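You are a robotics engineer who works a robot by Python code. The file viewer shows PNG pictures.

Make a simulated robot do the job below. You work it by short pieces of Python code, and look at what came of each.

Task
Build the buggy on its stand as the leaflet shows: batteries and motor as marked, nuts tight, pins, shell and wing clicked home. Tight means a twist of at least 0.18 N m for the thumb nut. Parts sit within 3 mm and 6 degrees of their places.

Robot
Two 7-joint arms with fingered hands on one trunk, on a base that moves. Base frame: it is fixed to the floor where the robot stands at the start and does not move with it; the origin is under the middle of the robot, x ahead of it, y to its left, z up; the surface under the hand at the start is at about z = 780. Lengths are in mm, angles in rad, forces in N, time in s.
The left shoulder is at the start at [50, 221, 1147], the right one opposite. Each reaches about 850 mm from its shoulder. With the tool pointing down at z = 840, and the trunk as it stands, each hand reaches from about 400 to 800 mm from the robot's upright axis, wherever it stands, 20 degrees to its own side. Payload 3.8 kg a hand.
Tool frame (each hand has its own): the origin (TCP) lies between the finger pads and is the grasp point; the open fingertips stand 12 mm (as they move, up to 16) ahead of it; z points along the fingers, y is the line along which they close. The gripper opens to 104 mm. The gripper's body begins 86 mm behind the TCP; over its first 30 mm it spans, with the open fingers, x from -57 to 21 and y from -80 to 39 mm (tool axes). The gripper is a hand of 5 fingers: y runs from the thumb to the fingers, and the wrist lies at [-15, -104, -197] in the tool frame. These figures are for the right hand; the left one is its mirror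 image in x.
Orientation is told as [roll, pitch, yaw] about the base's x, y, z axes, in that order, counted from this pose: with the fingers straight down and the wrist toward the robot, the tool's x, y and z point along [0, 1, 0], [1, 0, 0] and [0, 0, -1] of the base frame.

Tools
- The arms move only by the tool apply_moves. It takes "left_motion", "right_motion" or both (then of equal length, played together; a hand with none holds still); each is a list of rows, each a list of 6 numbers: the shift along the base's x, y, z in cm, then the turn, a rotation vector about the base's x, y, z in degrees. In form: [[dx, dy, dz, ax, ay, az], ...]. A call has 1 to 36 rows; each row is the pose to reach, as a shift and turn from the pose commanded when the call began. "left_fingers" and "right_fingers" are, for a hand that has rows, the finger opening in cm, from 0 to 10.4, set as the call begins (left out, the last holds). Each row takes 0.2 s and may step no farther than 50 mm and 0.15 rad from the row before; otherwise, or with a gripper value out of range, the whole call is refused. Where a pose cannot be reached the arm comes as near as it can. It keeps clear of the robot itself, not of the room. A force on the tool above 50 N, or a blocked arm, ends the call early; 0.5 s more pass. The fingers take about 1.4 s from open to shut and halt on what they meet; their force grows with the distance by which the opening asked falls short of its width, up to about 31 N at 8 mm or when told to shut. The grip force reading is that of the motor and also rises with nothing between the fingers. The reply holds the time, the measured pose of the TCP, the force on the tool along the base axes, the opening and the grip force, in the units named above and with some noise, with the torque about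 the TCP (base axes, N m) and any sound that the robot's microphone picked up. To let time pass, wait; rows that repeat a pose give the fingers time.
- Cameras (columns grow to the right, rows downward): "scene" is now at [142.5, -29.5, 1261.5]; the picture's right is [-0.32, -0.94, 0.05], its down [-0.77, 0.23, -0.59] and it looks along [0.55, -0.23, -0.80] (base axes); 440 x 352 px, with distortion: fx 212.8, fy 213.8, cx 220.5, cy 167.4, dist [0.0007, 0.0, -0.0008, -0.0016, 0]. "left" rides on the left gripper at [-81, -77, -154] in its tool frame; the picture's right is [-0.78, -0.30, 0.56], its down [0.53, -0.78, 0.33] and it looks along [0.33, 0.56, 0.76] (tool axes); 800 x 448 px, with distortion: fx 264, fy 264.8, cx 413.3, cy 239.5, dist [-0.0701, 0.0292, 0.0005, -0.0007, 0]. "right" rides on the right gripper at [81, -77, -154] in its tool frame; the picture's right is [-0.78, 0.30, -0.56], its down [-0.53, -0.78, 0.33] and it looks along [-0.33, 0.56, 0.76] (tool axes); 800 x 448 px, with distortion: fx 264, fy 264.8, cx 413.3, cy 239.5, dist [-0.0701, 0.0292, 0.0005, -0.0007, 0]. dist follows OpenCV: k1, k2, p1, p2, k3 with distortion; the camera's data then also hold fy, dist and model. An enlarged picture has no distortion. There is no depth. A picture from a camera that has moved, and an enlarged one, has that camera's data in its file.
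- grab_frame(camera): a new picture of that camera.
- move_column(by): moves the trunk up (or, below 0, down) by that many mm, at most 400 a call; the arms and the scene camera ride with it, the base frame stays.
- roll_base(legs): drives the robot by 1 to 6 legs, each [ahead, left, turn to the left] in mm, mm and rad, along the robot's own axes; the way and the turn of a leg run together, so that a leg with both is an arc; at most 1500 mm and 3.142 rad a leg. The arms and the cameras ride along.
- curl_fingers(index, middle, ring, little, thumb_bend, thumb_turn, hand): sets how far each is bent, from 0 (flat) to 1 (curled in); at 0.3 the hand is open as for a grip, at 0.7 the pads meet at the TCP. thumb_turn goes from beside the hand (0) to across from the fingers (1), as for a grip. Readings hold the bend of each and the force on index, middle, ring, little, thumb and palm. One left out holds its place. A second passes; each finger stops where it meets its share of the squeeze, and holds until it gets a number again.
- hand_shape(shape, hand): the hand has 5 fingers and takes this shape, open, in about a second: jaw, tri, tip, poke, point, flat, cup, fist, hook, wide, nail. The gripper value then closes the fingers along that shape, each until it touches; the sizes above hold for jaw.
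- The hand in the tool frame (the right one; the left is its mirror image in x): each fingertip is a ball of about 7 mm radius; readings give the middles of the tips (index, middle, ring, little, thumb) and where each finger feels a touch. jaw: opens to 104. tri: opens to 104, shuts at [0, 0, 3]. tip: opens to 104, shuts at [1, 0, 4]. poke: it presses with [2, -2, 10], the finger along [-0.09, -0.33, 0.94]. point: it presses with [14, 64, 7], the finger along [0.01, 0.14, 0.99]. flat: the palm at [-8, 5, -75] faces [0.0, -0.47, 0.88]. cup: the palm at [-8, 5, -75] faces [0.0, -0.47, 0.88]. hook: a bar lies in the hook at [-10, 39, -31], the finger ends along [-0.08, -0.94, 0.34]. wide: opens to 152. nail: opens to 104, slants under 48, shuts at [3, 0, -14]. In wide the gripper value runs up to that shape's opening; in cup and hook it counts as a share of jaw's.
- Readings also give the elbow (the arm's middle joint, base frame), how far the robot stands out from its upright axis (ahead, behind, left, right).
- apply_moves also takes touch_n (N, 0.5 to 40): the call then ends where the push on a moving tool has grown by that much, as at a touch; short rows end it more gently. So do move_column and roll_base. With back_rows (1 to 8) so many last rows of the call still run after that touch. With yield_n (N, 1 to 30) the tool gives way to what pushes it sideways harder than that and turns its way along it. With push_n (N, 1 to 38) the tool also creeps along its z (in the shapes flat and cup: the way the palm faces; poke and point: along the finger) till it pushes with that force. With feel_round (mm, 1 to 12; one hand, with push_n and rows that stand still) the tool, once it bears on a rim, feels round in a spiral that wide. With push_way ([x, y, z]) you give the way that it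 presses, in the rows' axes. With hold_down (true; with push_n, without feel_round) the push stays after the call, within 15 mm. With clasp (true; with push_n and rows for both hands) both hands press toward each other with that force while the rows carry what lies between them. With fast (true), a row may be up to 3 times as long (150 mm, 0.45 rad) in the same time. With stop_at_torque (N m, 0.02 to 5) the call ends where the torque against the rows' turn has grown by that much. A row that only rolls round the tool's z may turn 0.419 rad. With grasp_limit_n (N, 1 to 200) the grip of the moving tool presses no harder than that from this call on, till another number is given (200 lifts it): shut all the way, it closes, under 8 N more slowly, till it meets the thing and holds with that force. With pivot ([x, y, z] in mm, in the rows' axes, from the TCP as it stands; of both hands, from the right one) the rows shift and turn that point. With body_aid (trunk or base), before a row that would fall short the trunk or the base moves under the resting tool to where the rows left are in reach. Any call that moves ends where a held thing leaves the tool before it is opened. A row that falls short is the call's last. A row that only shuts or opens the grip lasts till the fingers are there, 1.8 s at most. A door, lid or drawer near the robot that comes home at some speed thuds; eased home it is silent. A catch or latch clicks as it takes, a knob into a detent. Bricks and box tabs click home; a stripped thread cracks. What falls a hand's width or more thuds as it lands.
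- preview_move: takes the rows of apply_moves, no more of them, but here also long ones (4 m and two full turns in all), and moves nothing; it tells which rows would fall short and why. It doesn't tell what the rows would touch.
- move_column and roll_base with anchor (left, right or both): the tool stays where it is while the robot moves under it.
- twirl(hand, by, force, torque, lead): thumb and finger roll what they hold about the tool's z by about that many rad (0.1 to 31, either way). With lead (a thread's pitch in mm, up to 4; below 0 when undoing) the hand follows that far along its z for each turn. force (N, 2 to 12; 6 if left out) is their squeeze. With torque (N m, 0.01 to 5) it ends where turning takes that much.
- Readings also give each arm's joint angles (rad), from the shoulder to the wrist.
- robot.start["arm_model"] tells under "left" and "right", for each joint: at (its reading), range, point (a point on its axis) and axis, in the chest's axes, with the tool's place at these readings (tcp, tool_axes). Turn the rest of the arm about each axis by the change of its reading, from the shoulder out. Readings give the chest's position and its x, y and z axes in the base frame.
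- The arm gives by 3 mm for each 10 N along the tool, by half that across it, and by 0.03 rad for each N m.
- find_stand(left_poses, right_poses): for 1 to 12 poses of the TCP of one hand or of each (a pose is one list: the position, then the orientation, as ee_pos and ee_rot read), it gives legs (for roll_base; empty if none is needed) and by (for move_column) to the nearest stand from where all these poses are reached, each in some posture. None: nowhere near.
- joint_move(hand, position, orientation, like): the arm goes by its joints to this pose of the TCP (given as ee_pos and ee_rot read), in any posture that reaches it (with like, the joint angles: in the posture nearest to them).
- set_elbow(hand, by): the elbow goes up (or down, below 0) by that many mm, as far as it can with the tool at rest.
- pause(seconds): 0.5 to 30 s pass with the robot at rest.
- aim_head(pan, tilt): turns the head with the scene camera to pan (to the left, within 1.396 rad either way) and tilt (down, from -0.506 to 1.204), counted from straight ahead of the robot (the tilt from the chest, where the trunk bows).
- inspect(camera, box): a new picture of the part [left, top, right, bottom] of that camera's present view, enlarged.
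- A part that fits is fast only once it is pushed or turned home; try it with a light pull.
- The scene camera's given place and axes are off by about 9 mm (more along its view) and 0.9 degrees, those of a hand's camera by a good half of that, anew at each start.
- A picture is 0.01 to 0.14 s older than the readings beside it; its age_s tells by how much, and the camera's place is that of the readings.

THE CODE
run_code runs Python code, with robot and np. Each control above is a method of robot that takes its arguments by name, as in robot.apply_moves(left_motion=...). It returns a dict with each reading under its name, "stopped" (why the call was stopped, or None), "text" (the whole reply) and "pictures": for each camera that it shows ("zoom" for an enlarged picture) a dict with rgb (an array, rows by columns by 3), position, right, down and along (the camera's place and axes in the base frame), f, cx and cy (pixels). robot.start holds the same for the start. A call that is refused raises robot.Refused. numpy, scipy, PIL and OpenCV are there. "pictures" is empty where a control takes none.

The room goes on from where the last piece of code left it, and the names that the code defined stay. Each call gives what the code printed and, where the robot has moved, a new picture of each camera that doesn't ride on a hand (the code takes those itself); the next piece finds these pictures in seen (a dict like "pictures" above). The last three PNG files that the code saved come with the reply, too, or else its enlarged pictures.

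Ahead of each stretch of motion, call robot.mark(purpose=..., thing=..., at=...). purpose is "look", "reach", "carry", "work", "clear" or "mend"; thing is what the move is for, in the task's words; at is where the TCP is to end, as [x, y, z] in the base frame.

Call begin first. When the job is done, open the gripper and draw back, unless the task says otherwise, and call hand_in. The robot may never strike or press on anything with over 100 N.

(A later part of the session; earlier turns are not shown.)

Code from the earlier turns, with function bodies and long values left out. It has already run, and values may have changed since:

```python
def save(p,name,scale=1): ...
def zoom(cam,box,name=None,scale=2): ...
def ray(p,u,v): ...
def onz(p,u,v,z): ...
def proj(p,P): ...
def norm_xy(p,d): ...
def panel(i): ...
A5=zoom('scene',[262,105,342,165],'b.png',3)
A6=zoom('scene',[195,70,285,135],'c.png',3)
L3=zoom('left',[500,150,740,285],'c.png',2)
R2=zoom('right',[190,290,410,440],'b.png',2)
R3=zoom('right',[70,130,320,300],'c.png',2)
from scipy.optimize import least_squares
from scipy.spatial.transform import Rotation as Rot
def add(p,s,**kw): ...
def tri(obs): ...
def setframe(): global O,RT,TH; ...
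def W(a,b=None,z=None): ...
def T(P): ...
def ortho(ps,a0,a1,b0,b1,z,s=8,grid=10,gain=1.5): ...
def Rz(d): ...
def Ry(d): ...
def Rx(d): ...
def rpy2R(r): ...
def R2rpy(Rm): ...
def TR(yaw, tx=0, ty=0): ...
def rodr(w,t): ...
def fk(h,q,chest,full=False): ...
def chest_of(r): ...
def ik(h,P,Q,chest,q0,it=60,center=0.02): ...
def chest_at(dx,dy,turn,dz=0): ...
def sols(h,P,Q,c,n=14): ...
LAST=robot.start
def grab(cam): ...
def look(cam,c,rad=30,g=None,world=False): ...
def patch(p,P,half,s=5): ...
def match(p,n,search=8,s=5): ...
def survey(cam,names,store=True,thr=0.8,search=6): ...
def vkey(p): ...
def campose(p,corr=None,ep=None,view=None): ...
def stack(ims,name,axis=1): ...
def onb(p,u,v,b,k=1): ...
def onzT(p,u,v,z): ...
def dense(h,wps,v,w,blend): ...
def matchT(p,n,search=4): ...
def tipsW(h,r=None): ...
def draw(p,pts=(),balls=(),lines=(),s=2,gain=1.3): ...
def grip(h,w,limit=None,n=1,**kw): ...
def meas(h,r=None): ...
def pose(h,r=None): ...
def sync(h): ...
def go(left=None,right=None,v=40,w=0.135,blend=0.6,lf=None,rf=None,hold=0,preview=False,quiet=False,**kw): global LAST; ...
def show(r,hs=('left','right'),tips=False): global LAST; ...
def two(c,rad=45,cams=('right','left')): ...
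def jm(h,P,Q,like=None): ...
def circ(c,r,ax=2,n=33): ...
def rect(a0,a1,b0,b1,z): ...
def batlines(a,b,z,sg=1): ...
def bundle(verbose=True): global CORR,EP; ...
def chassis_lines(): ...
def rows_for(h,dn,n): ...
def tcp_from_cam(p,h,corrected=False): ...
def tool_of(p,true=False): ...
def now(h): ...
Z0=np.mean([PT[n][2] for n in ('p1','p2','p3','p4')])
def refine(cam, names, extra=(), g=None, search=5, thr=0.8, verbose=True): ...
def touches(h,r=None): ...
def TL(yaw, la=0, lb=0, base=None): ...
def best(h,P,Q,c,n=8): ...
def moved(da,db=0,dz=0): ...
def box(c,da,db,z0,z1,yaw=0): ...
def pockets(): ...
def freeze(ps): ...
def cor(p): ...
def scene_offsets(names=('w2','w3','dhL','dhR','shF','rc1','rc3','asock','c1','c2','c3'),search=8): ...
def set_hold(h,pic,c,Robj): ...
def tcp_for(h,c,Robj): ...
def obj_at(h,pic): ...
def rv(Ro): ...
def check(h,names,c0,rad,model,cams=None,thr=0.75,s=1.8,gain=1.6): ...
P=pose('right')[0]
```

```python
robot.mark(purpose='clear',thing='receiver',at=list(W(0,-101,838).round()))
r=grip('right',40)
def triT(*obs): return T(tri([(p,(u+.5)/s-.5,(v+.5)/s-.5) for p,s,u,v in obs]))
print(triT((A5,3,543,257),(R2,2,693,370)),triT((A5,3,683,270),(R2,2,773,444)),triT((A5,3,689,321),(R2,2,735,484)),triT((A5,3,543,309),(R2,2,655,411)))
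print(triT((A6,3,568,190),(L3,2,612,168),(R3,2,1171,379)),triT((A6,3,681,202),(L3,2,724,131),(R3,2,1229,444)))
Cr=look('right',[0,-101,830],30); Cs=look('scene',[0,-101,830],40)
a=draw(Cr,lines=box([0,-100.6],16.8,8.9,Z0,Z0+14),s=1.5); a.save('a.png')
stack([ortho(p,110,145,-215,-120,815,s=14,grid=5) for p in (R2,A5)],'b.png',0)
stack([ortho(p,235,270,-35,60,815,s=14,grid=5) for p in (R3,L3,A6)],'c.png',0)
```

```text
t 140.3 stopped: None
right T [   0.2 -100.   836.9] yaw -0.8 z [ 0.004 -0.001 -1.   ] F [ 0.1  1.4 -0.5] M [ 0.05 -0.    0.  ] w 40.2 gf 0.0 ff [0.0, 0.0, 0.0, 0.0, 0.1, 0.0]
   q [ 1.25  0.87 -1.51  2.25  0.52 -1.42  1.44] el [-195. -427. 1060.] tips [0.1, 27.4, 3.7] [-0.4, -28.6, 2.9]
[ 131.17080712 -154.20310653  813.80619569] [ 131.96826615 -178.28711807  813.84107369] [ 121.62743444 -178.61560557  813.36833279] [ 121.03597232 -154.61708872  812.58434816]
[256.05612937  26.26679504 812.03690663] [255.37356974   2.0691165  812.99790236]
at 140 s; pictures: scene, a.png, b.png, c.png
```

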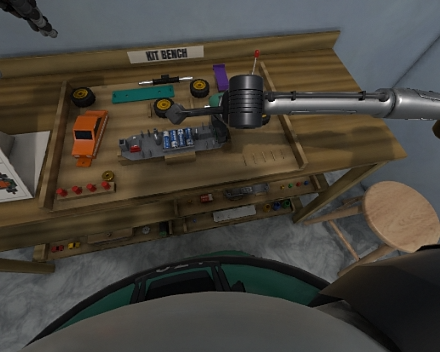

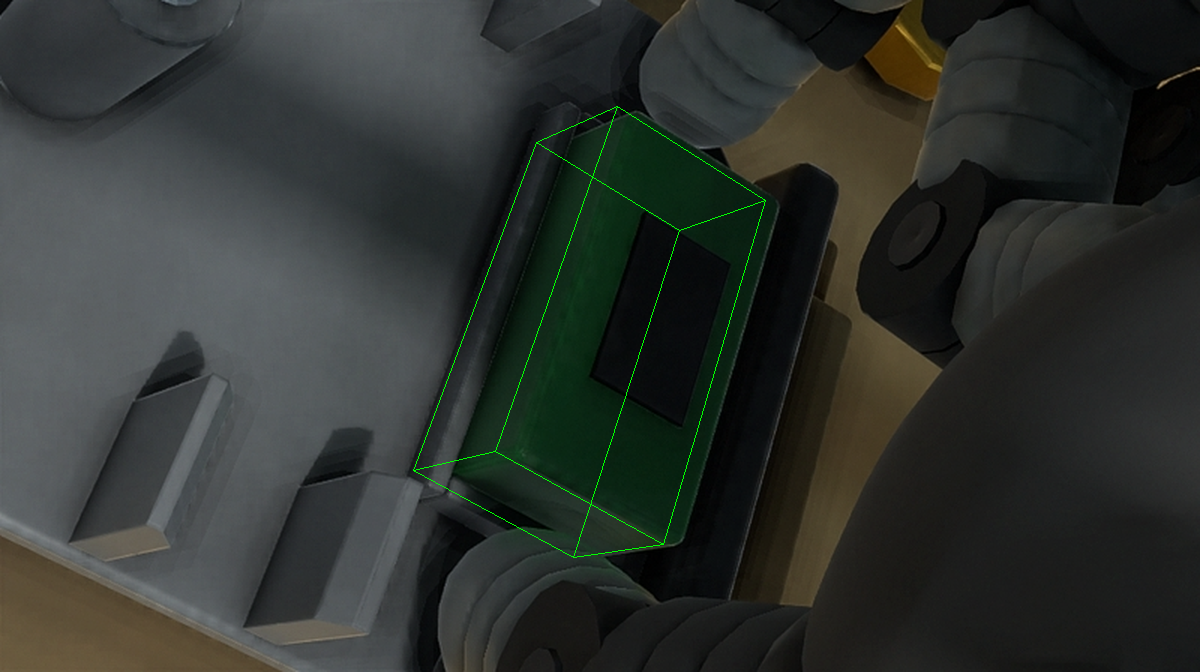

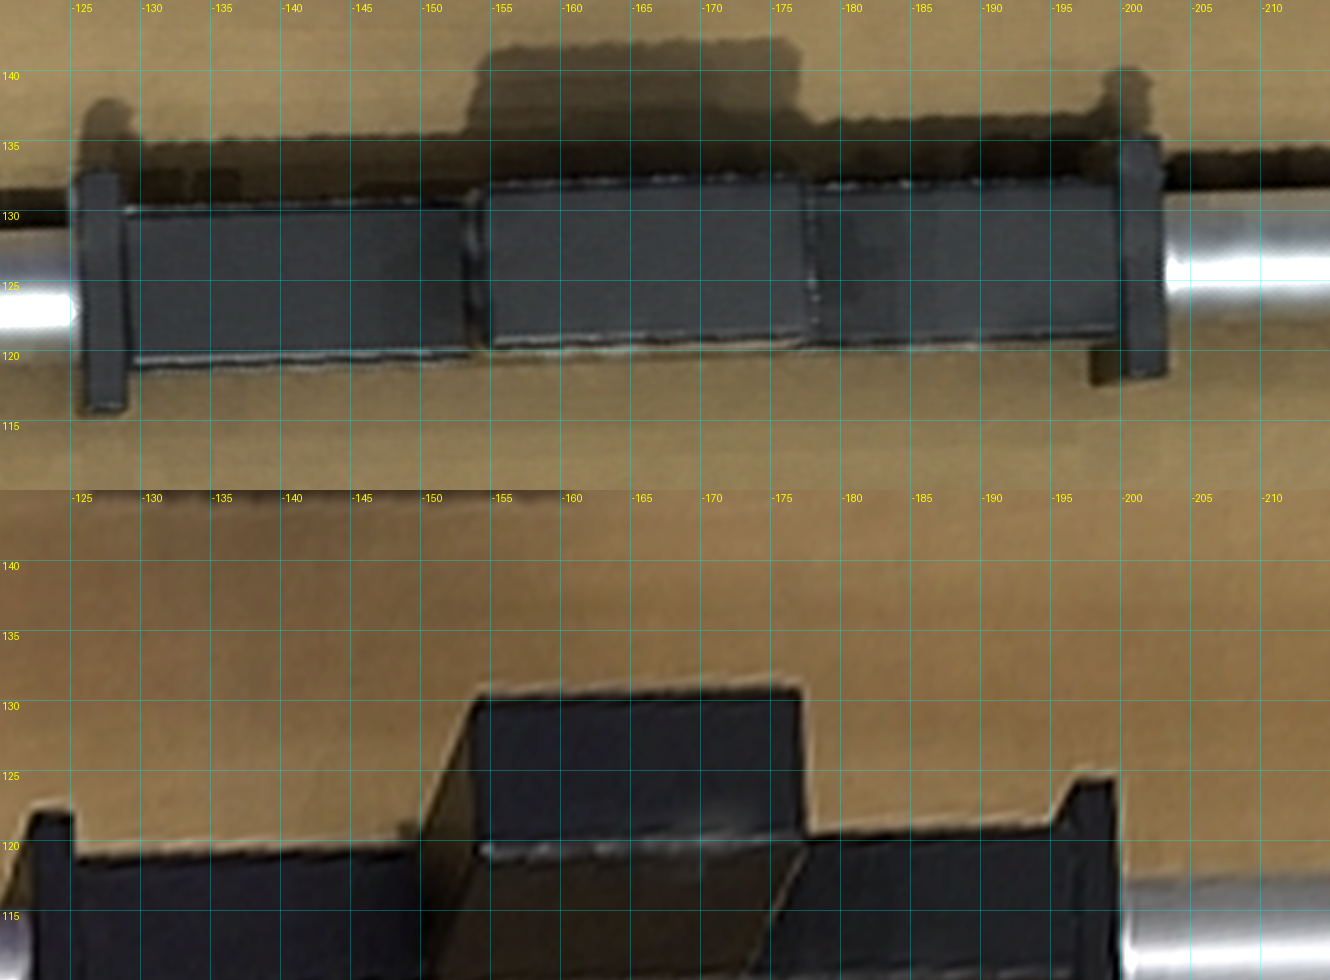

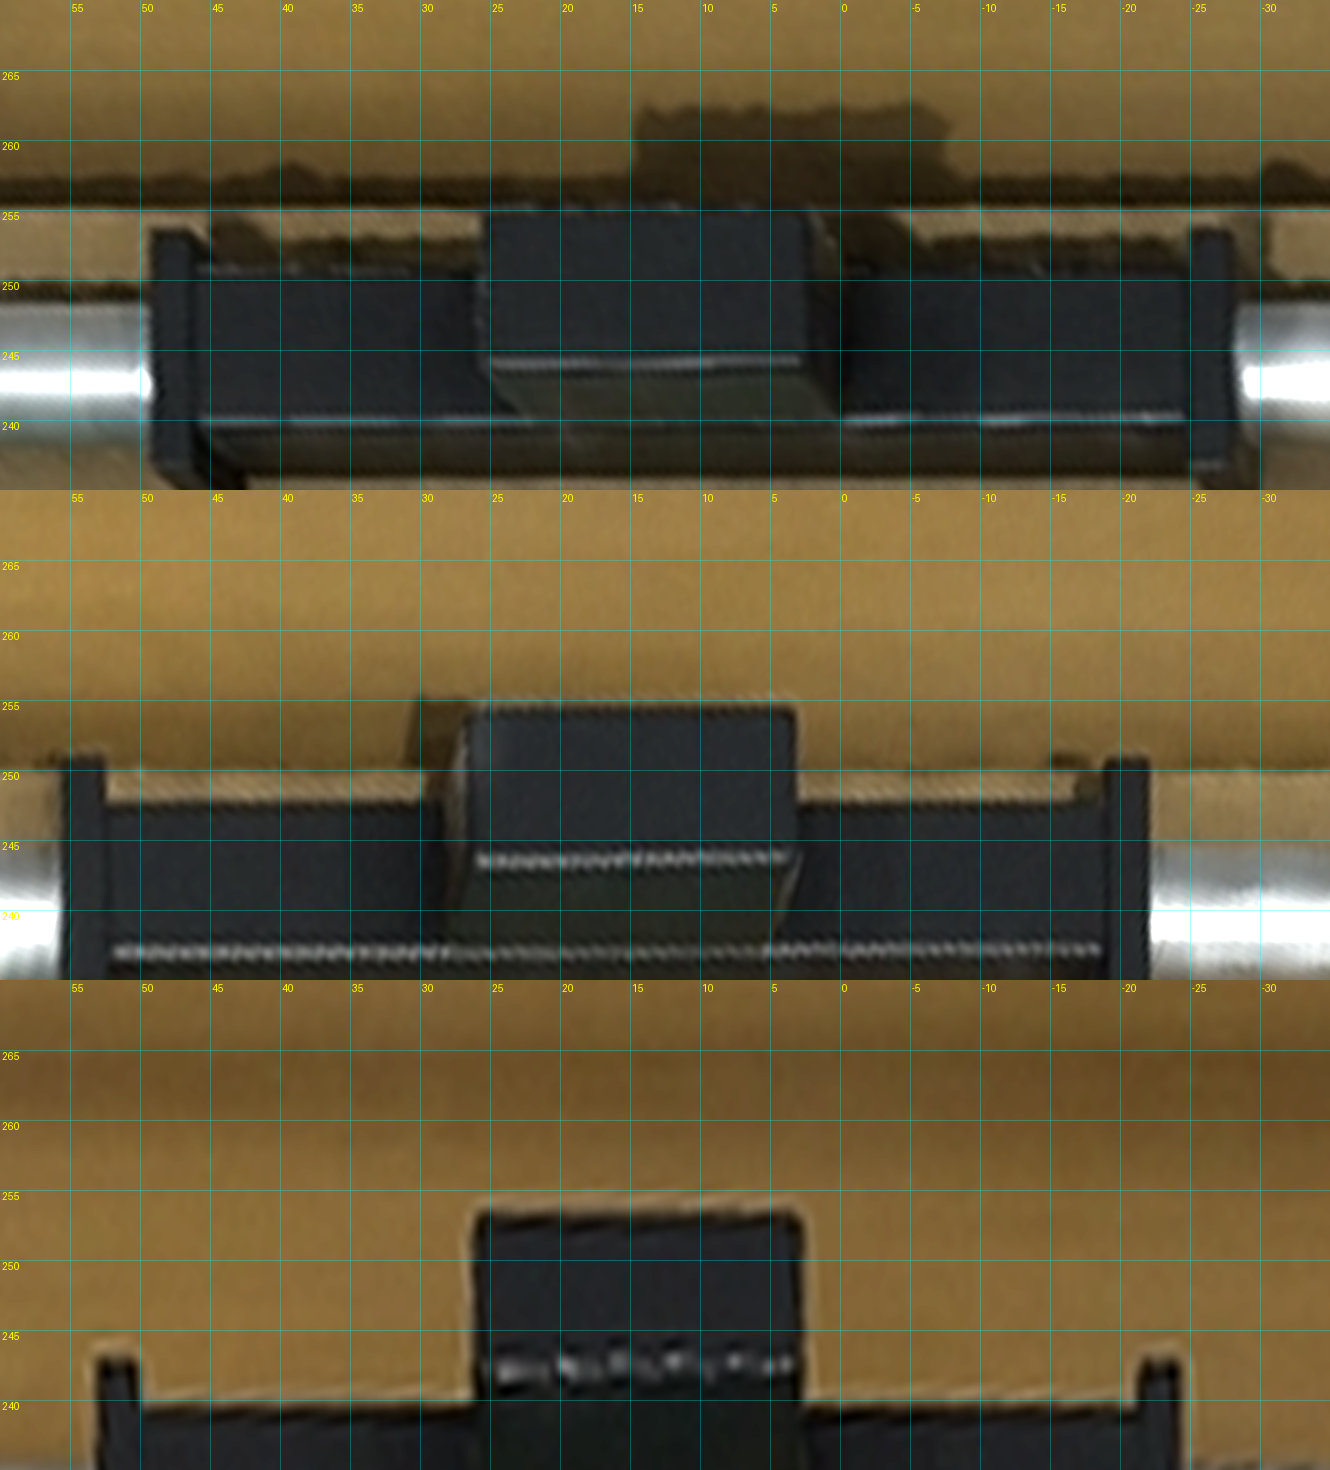

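```python
QA=TL(91.9,-18)
robot.mark(purpose='reach',thing='first axle',at=list(W(125.3,-166.4,815).round()))
P=pose('right')[0]
r=go(right=[(P+[0,0,45],None,22),([70,-150,885],TL(60,-12)),([115,-166.4,860],QA,30),([123,-166.4,830],QA,14)],rf=33)
g=refine('right',['w2','w3','c3'],thr=0.75)
Cr=look('right',[126,-166,812],36,g); print(T(tool_of(Cr,True)[0]))
def axle(c,Ro):
    f=lambda X:W(np.array(c)+np.array(X,float)@Ro.T)
    def bx(x0,x1,w,z0,z1): return [f([[x0,w,z],[x1,w,z],[x1,-w,z],[x0,-w,z],[x0,w,z]]) for z in (z0,z1)]
    t=np.linspace(0,2*np.pi,17)
    return bx(-12,12,5.7,11.5,23)+bx(-38.7,-35.7,8.6,0,11.5)+bx(35.7,38.7,8.6,0,11.5)+[f(np.c_[s*74.6+1.8*np.cos(t),1.8*np.sin(t),10.5+0*t]) for s in (1,-1)]
tp=tool_of(Cr,True)[0]+np.array(LAST['right_fingertips'])@tool_of(Cr,True)[1].T; print(T(tp[0]),T(tp[4]))
draw(Cr,lines=axle([126.4,-166.4,790.6],Rz(91.9)),balls=[(tp[0],7),(tp[4],7)],s=1.8,gain=1.6).save('a.png')
save(look('left',[126,-166,830],60),'b.png',1.5)
```

```text
t 144.6 stopped: None
right T [ 123.1 -167.   827.4] yaw 91.5 z [ 0.312 -0.01  -0.95 ] F [0.3 0.4 1.5] M [-0.02  0.02 -0.02] w 31.3 gf 0.9 ff [0.3, 0.0, 0.0, 0.0, 0.4, 0.0]
   q [ 1.36  0.91 -1.46  1.55  1.83 -0.84 -1.28] el [-199. -440. 1085.] tips [0.0, 23.3, 4.4] [0.5, -24.4, 2.7]
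right marks ['w2', 'c3'] corr [-0.09  0.04 -0.05] [-0.3 -0.1  0.1] res 0.02 true tcp [ 122.8 -167.3  827.9]
[ 122.75987971 -167.26094779  827.90726497]
[ 123.4708156  -144.01509891  823.28394583] [ 123.80167079 -191.68839023  825.64568869]
at 145 s; pictures: scene, a.png, b.png
```

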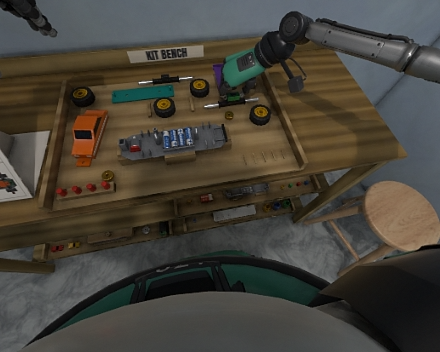

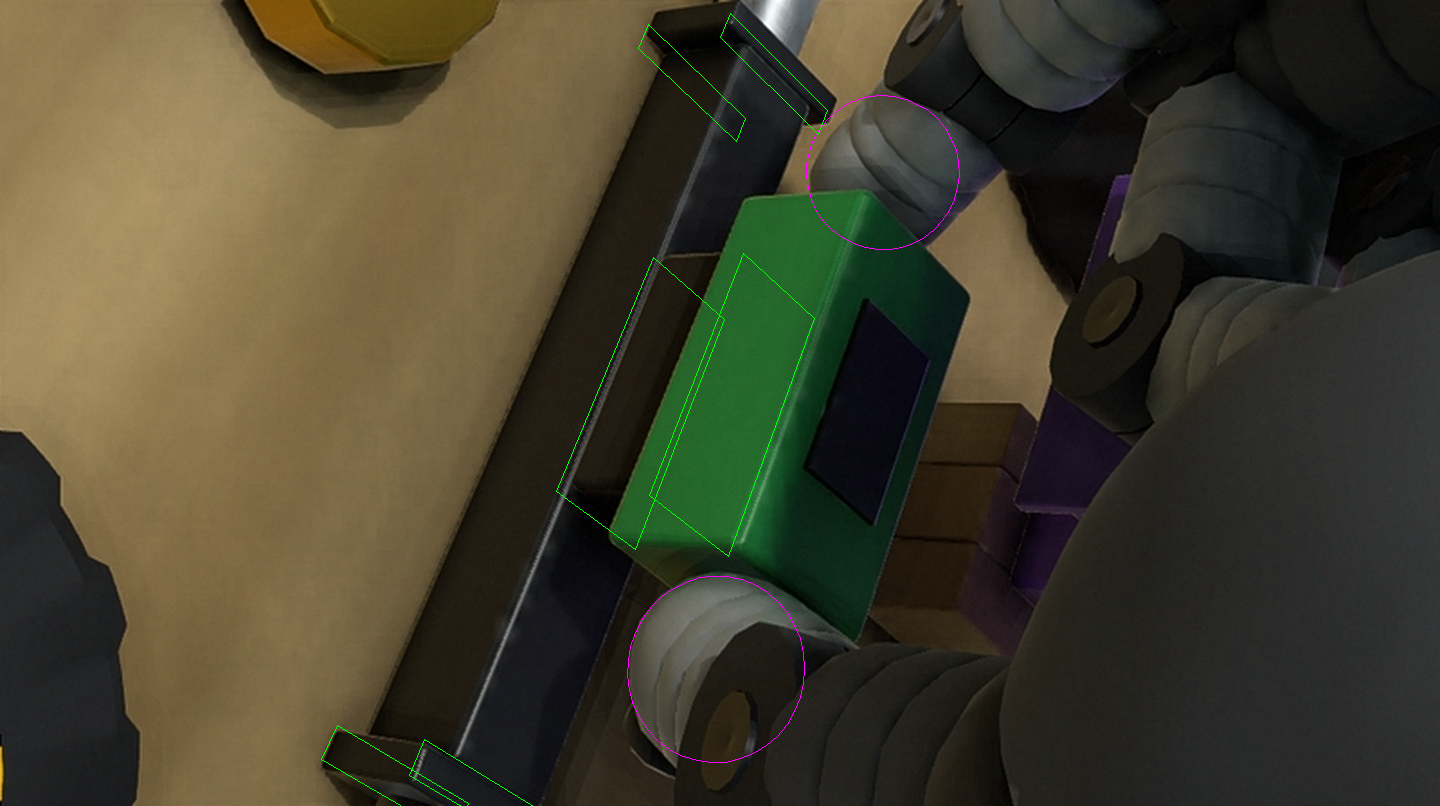

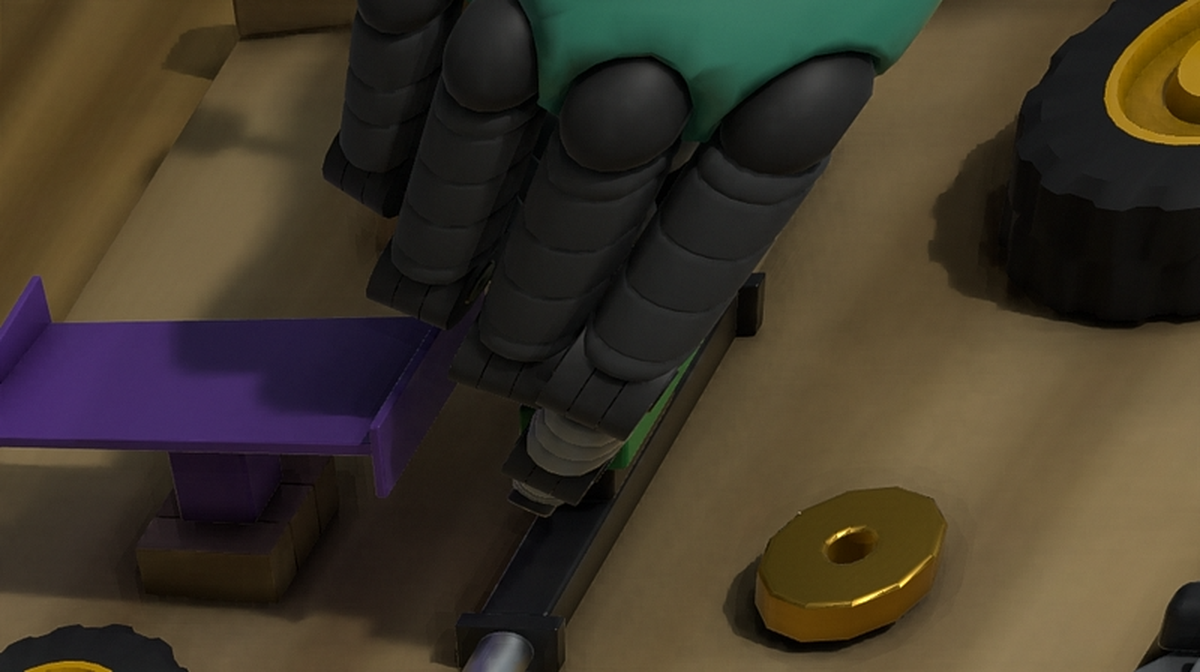

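```python
robot.mark(purpose='mend',thing='receiver (carried off by mistake)',at=list(W(0,-101,837).round()))
P=pose('right')[0]
r=grip('right',0,9)
g=refine('right',['w2','w3','c3'],thr=0.75)
Cg=look('right',[124,-166,820],30,g); Cl=look('left',[124,-166,820],35); Cs=look('scene',[124,-166,820],40)
save(Cg,'a.png',2); save(Cl,'b.png',1.5); save(Cs,'c.png',2.5)
```

```text
t 145.5 stopped: None
right T [ 123.3 -166.9  827.5] yaw 91.5 z [ 0.314 -0.01  -0.949] F [ 0.1 -0.9  0.5] M [ 0.    0.02 -0.02] w 29.3 gf 9.2 ff [8.7, 0.0, 0.1, 0.0, 8.8, 0.1]
   q [ 1.36  0.91 -1.46  1.55  1.83 -0.84 -1.28] el [-199. -440. 1085.] tips [0.5, 20.6, 3.7] [-0.6, -21.4, 3.0]
  > right_touch: [[0.2, 16.2, 3.8], -, -, -, [0.0, -18.4, 3.7]]
right marks ['w2', 'c3'] corr [-0.11  0.07 -0.09] [-0.2 -0.   0.1] res 0.02 true tcp [ 122.9 -167.2  828. ]
at 145 s; pictures: scene, a.png, b.png, c.png
```

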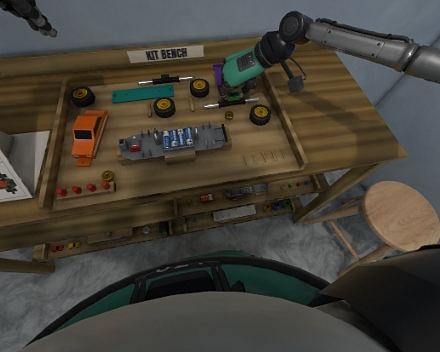

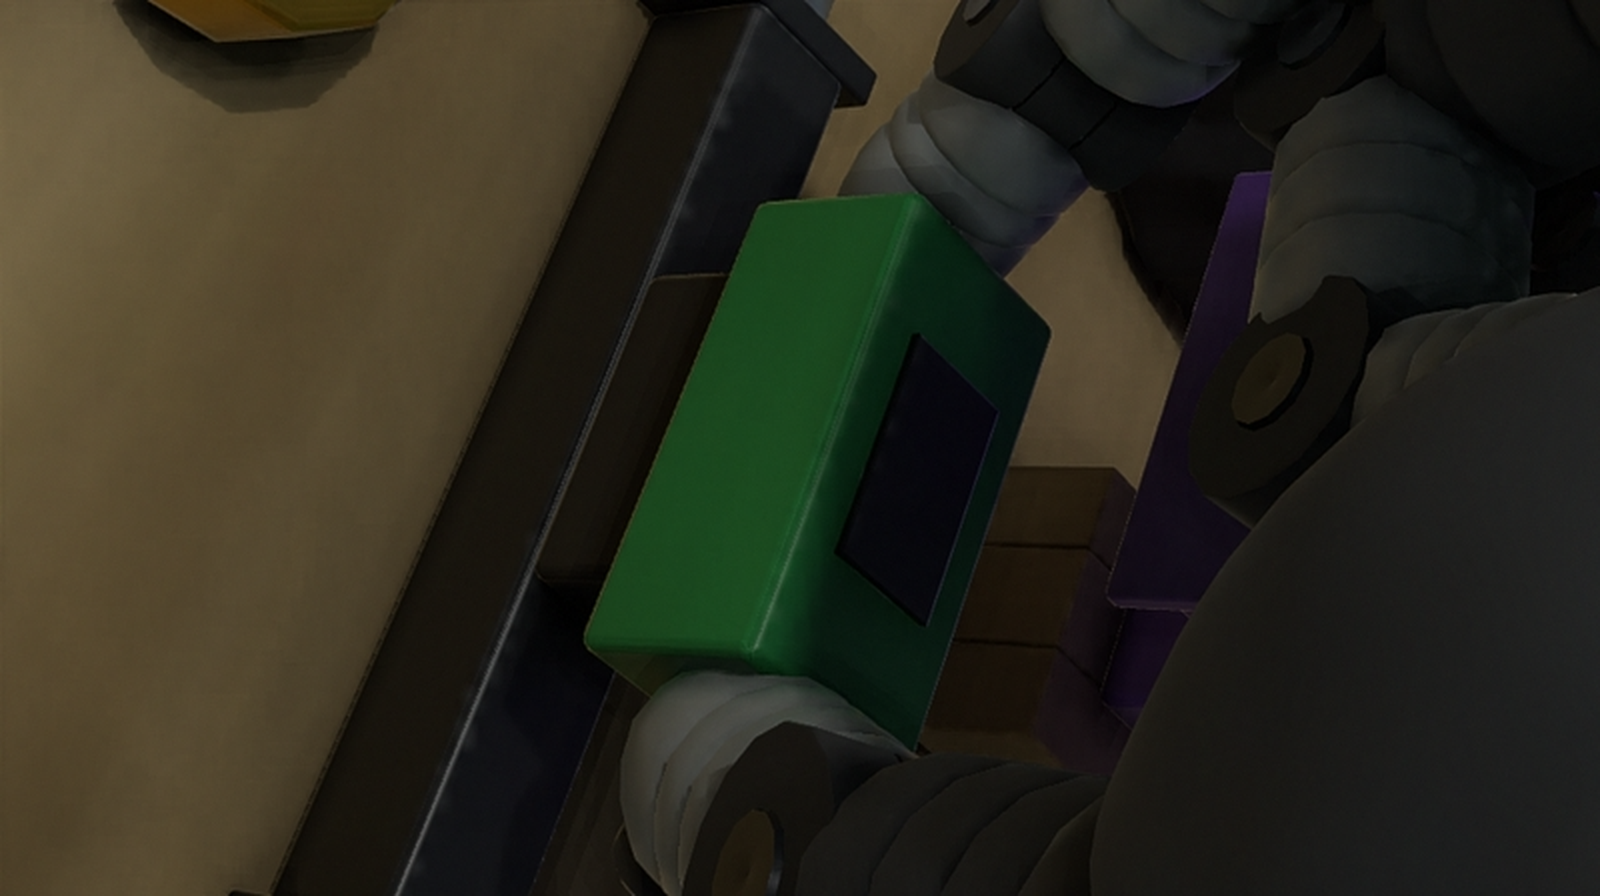

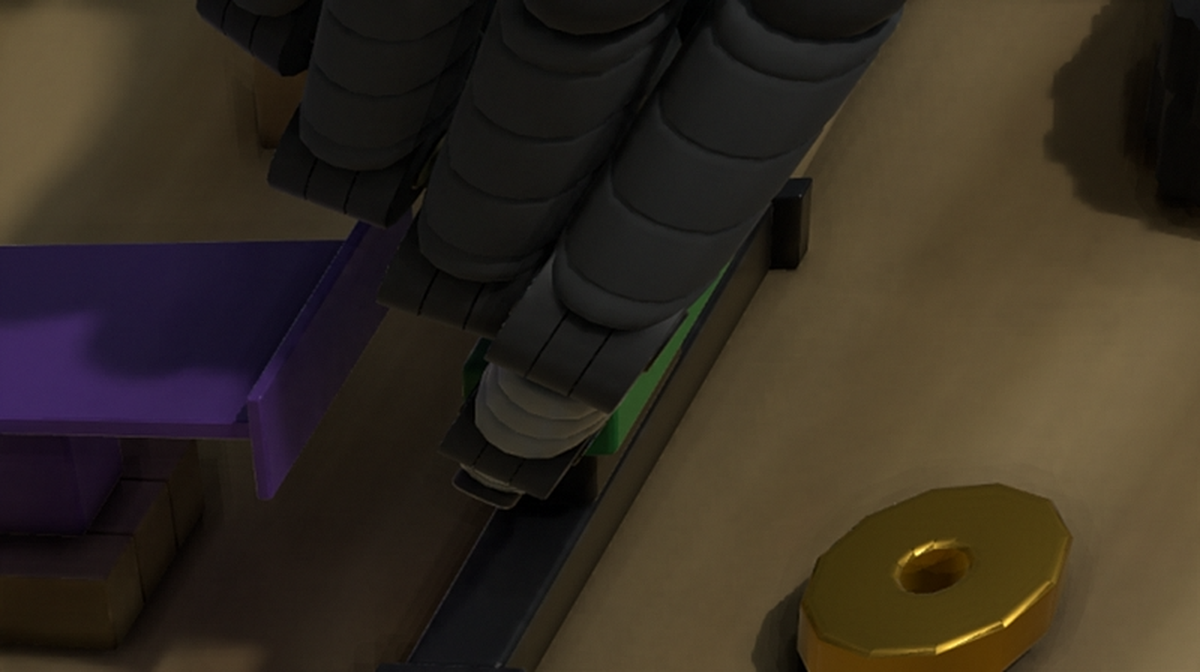

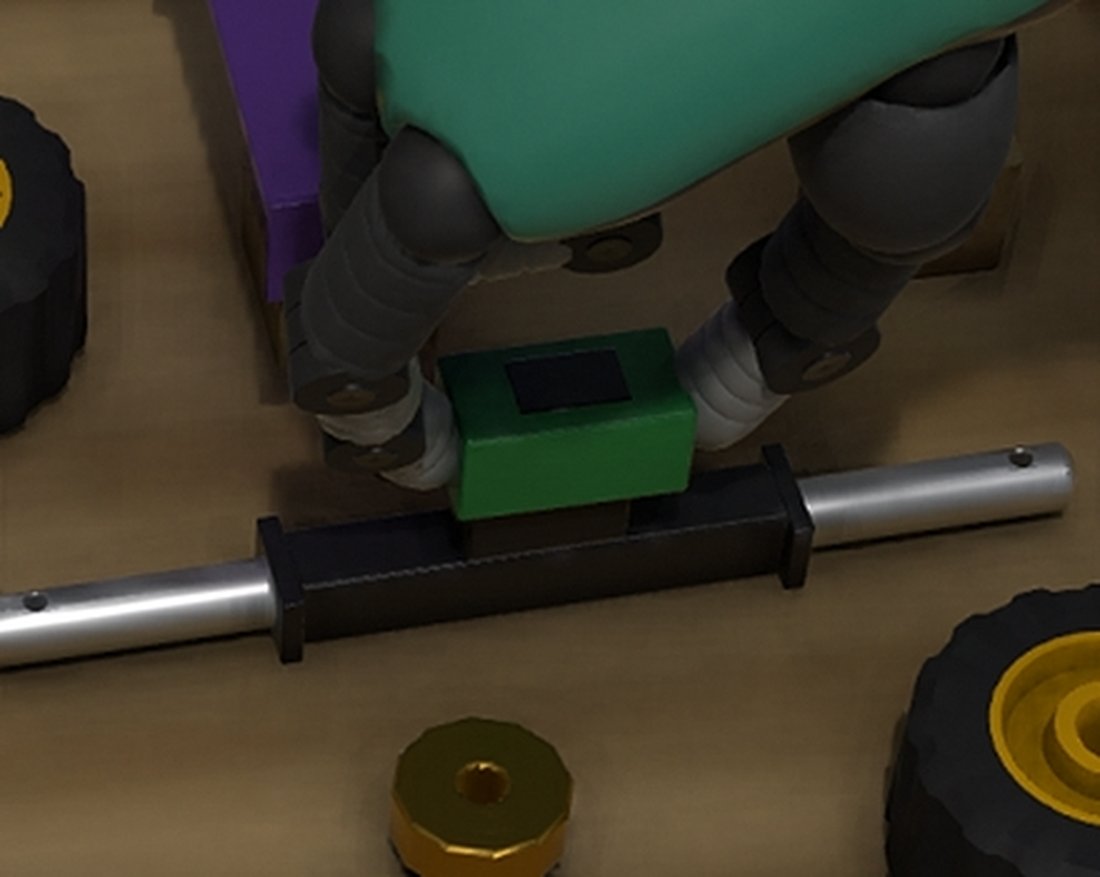

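```python
def fit_pose(obs,c0,R0_,sig=(20,20,20,.5,.5,.5),verbose=True):
    qs={id(p):cor(p) for p,*_ in obs}
    def res(x):
        Ro=Rot.from_rotvec(x[3:]).as_matrix()@R0_; out=[]
        for p,s,(u,v),X in obs:
            q=qs[id(p)]; Pw=W(np.array(c0)+x[:3]+Ro@np.array(X,float)); d=(Pw-q['position'])@q['along']
            out+=list((proj(q,Pw)[0]-[(u+.5)/s-.5,(v+.5)/s-.5])*d/q['f']/0.2)
        return np.r_[out,x/np.array(sig)]
    s=least_squares(res,np.zeros(6),loss='soft_l1',f_scale=2); c=np.array(c0)+s.x[:3]; Ro=Rot.from_rotvec(s.x[3:]).as_matrix()@R0_
    if verbose: print('pose',c.round(2),'rot',np.degrees(s.x[3:]).round(2),'res',(np.abs(s.fun[:-6])*.2).round(1))
    return c,Ro
obs=[(Cg,2,(918,333),(8,5,14.3)),(Cg,2,(999,412),(8,-5,14.3)),(Cg,2,(926,625),(-8,-5,14.3)),(Cg,2,(835,552),(-8,5,14.3)),(Cg,2,(757,205),(16.7,8.8,.2)),(Cg,2,(584,643),(-16.7,8.8,.2)),(Cg,2,(916,195),(16.7,8.8,13.8)),(Cg,2,(1051,331),(16.7,-8.8,13.8)),
(Cs,2.5,(505,362),(8,-5,14.3)),(Cs,2.5,(616,349),(-8,-5,14.3)),(Cs,2.5,(631,401),(-8,5,14.3)),(Cs,2.5,(520,413),(8,5,14.3)),(Cs,2.5,(459,520),(16.7,8.8,.2)),(Cs,2.5,(689,490),(-16.7,8.8,.2))]
c,Ro=fit_pose(obs,[124,-167,813.5],Rz(91.5))
set_hold('right',Cg,c,Ro)
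gl=refine('left',['dhL','dhR','w2','w3','shF']); gs=refine('scene',['dhL','dhR','w2','w3','shF'])
Pl=look('left',[0,-90,830],50,gl); Ps=look('scene',[0,-90,830],40,gs); Pl2=look('left',[0,70,830],50,gl); Ps2=look('scene',[0,70,830],40,gs)
stack([ortho(p,-40,40,-125,-55,Z0+5,s=11,grid=5) for p in (Pl,Ps)],'a.png')
stack([draw(p,lines=chassis_lines()+pockets(),s=1.6) for p in (Pl,Pl2)],'b.png',0)
```

```text
pose [ 125.07 -168.14  815.67] rot [-0.97 -0.34 -1.37] res [0.7 0.1 0.7 0.  0.7 0.1 0.4 0.2 0.2 0.1 0.2 0.2 0.3 0.4 0.2 0.1 0.1 0.3 0.1 0.5 0.1 0.6 0.  0.2 0.1 0.8 0.1 0.9]
in hand [ 1.8  -0.82 12.41]
left marks ['dhL', 'dhR', 'w2', 'w3', 'shF'] corr [-0.91  0.45 -0.67] [ 0.1 -0.5  0.7] res 0.09 true tcp [  69.5  215.  1030.9]
scene marks ['dhL', 'dhR', 'w2', 'w3', 'shF'] corr [0.35 0.16 0.01] [ 0.9 -0.2 -0.3] res 0.15
at 145 s; pictures: a.png, b.png
```

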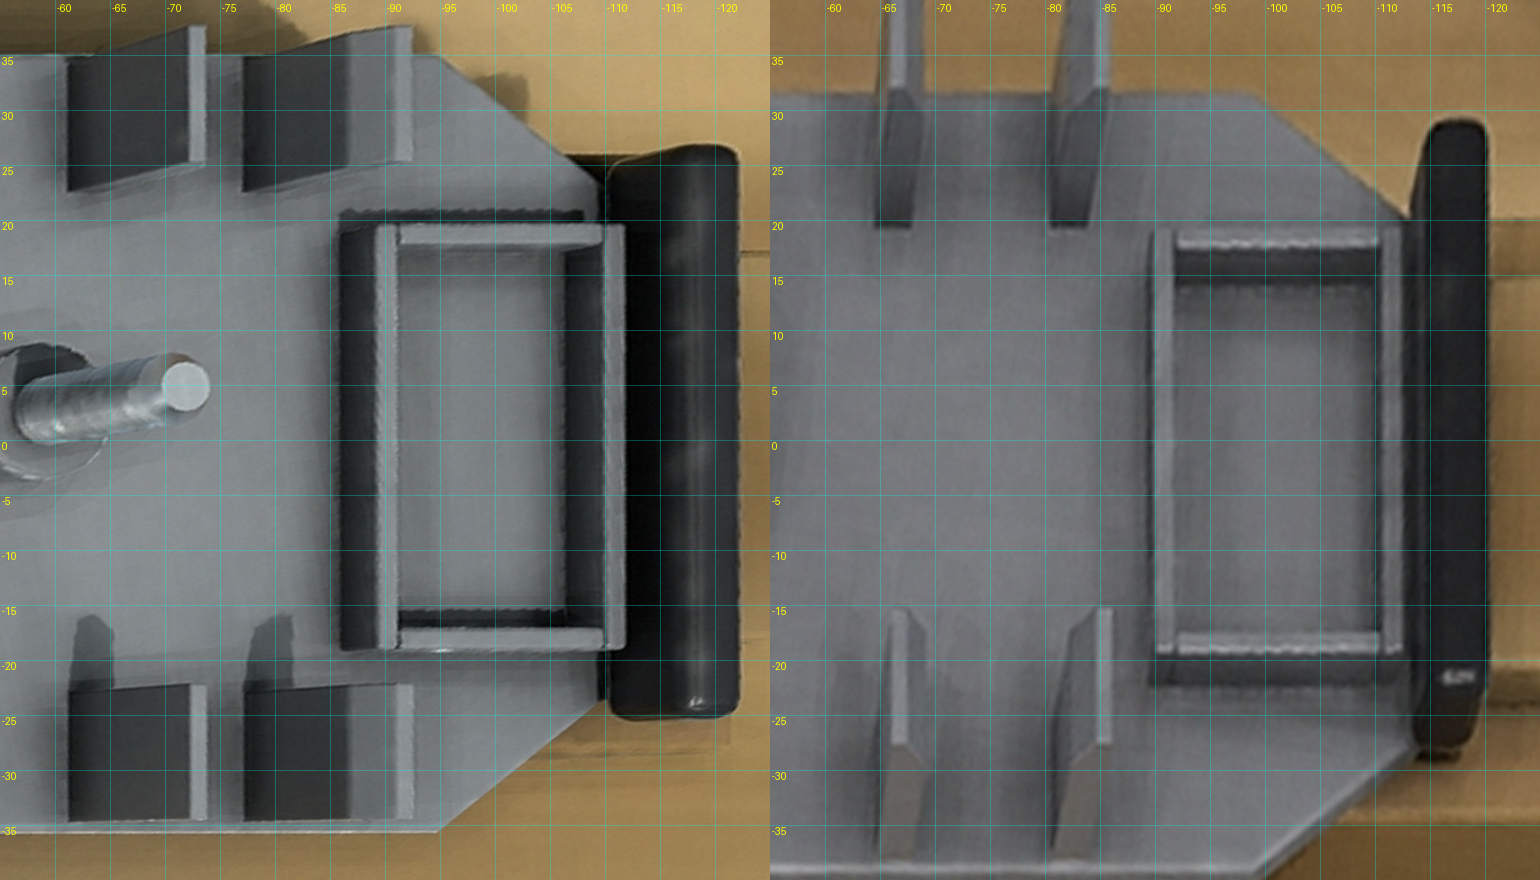

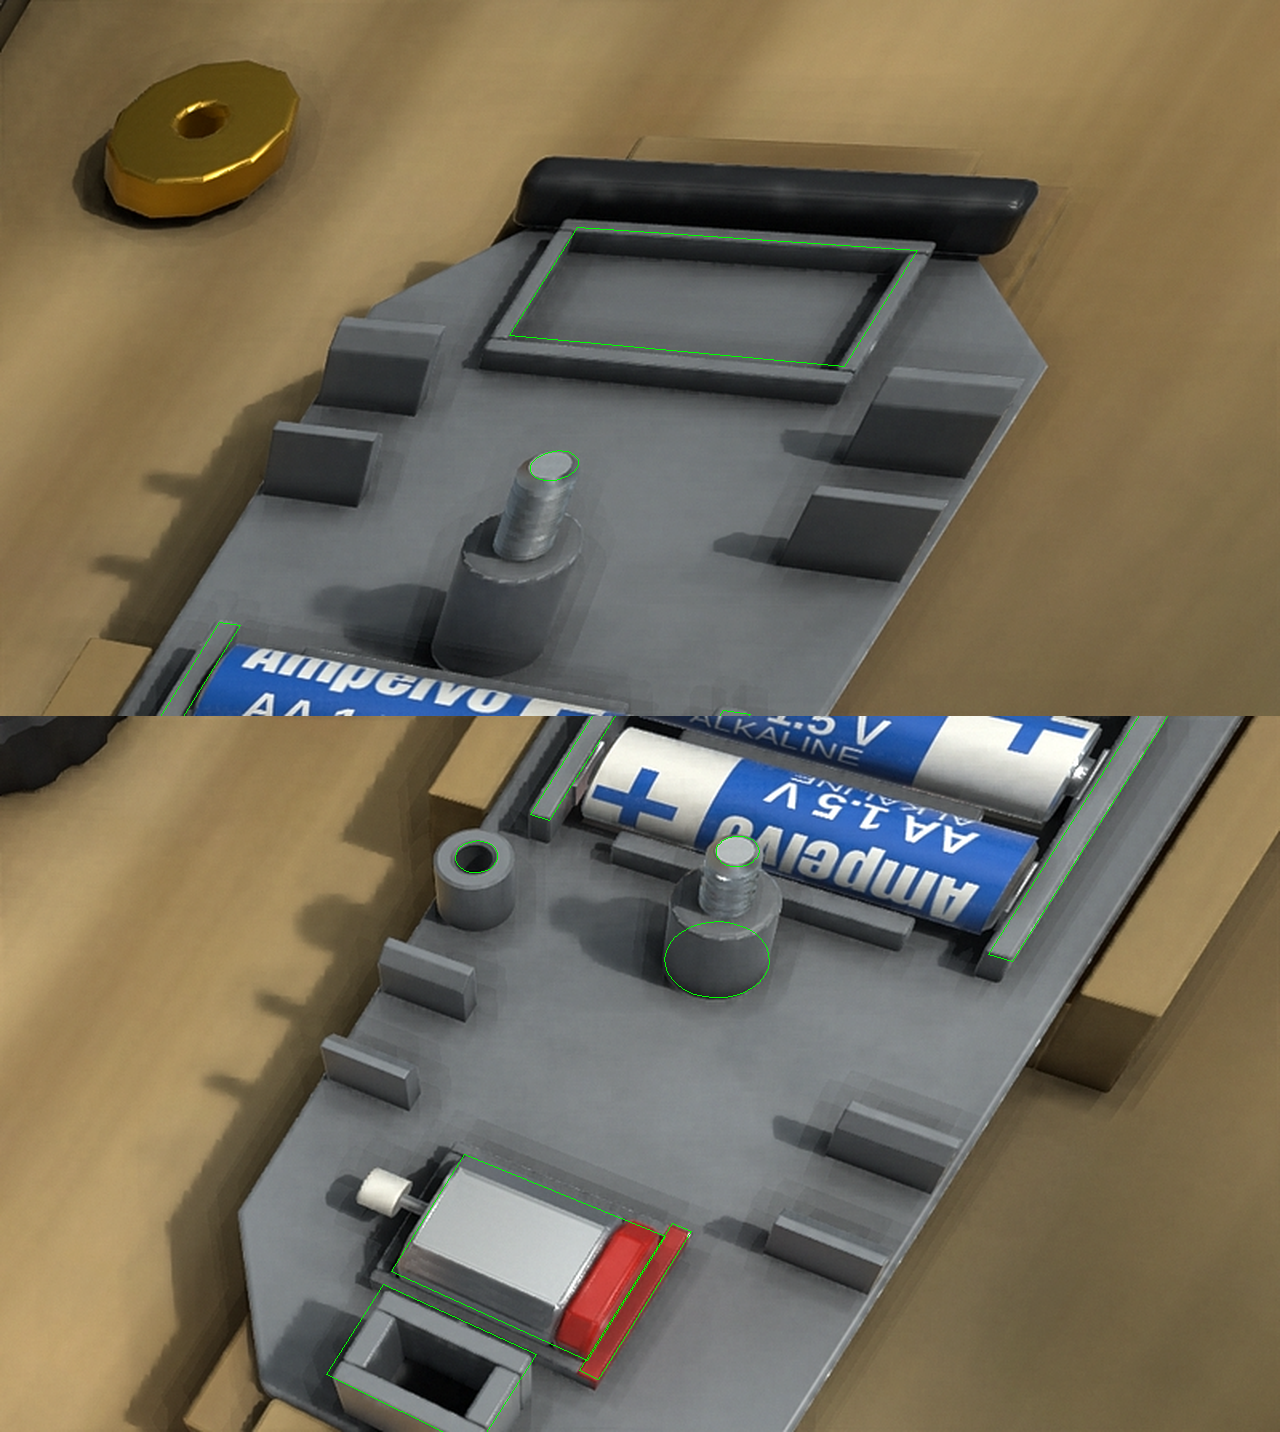

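```python
Pt,Qt=tcp_for('right',[0.1,-101.0,Z0],np.eye(3)); print(Pt)
P=pose('right')[0]
r=go(right=[(P+[-8,0,35],None,18),([70,-145,880],TL(55,-10,10)),(Pt+[5,0,45],Qt),(Pt+[0,0,28],Qt,22),(Pt+[0,0,8],Qt,10)])
recm=lambda c,Ro:pockets()+[W(np.array(c)+np.array([[17,9,z],[17,-9,z],[-17,-9,z],[-17,9,z],[17,9,z]])*[.99,.98,1]@Ro.T) for z in (0,14)]
c,Ro,Cr,Cl,Cs=check('right',['w2','w3','asock','c1','c2'],[0,-101.5,832],32,recm)
```

```text
[  0.88809369 -98.92229741 835.17936426]
t 149.6 stopped: None
right T [ -0.9 -99.9 840.1] yaw 1.4 z [ 0.004 -0.305 -0.952] F [0.  0.5 0.2] M [0.04 0.03 0.01] w 29.2 gf 8.7 ff [8.9, 0.0, 0.0, 0.0, 8.8, 0.1]
   q [ 1.37  0.66 -1.62  2.15  0.53 -1.71  1.35] el [-155. -383. 1067.] tips [0.5, 20.6, 3.7] [-0.6, -21.4, 3.0]
  > right_touch: [[-0.2, 16.0, 3.9], -, -, -, [-0.6, -18.1, 3.7]]
right marks ['w2', 'w3', 'asock'] corr [-0.31  0.3   0.09] [ 2.1  0.1 -0.8] res 0.18 true tcp [  1.4 -98.9 840.8]
object at [   0.57 -100.97  828.38] [0.04 0.15 0.11]
at 150 s; pictures: scene, a.png, b.png
```

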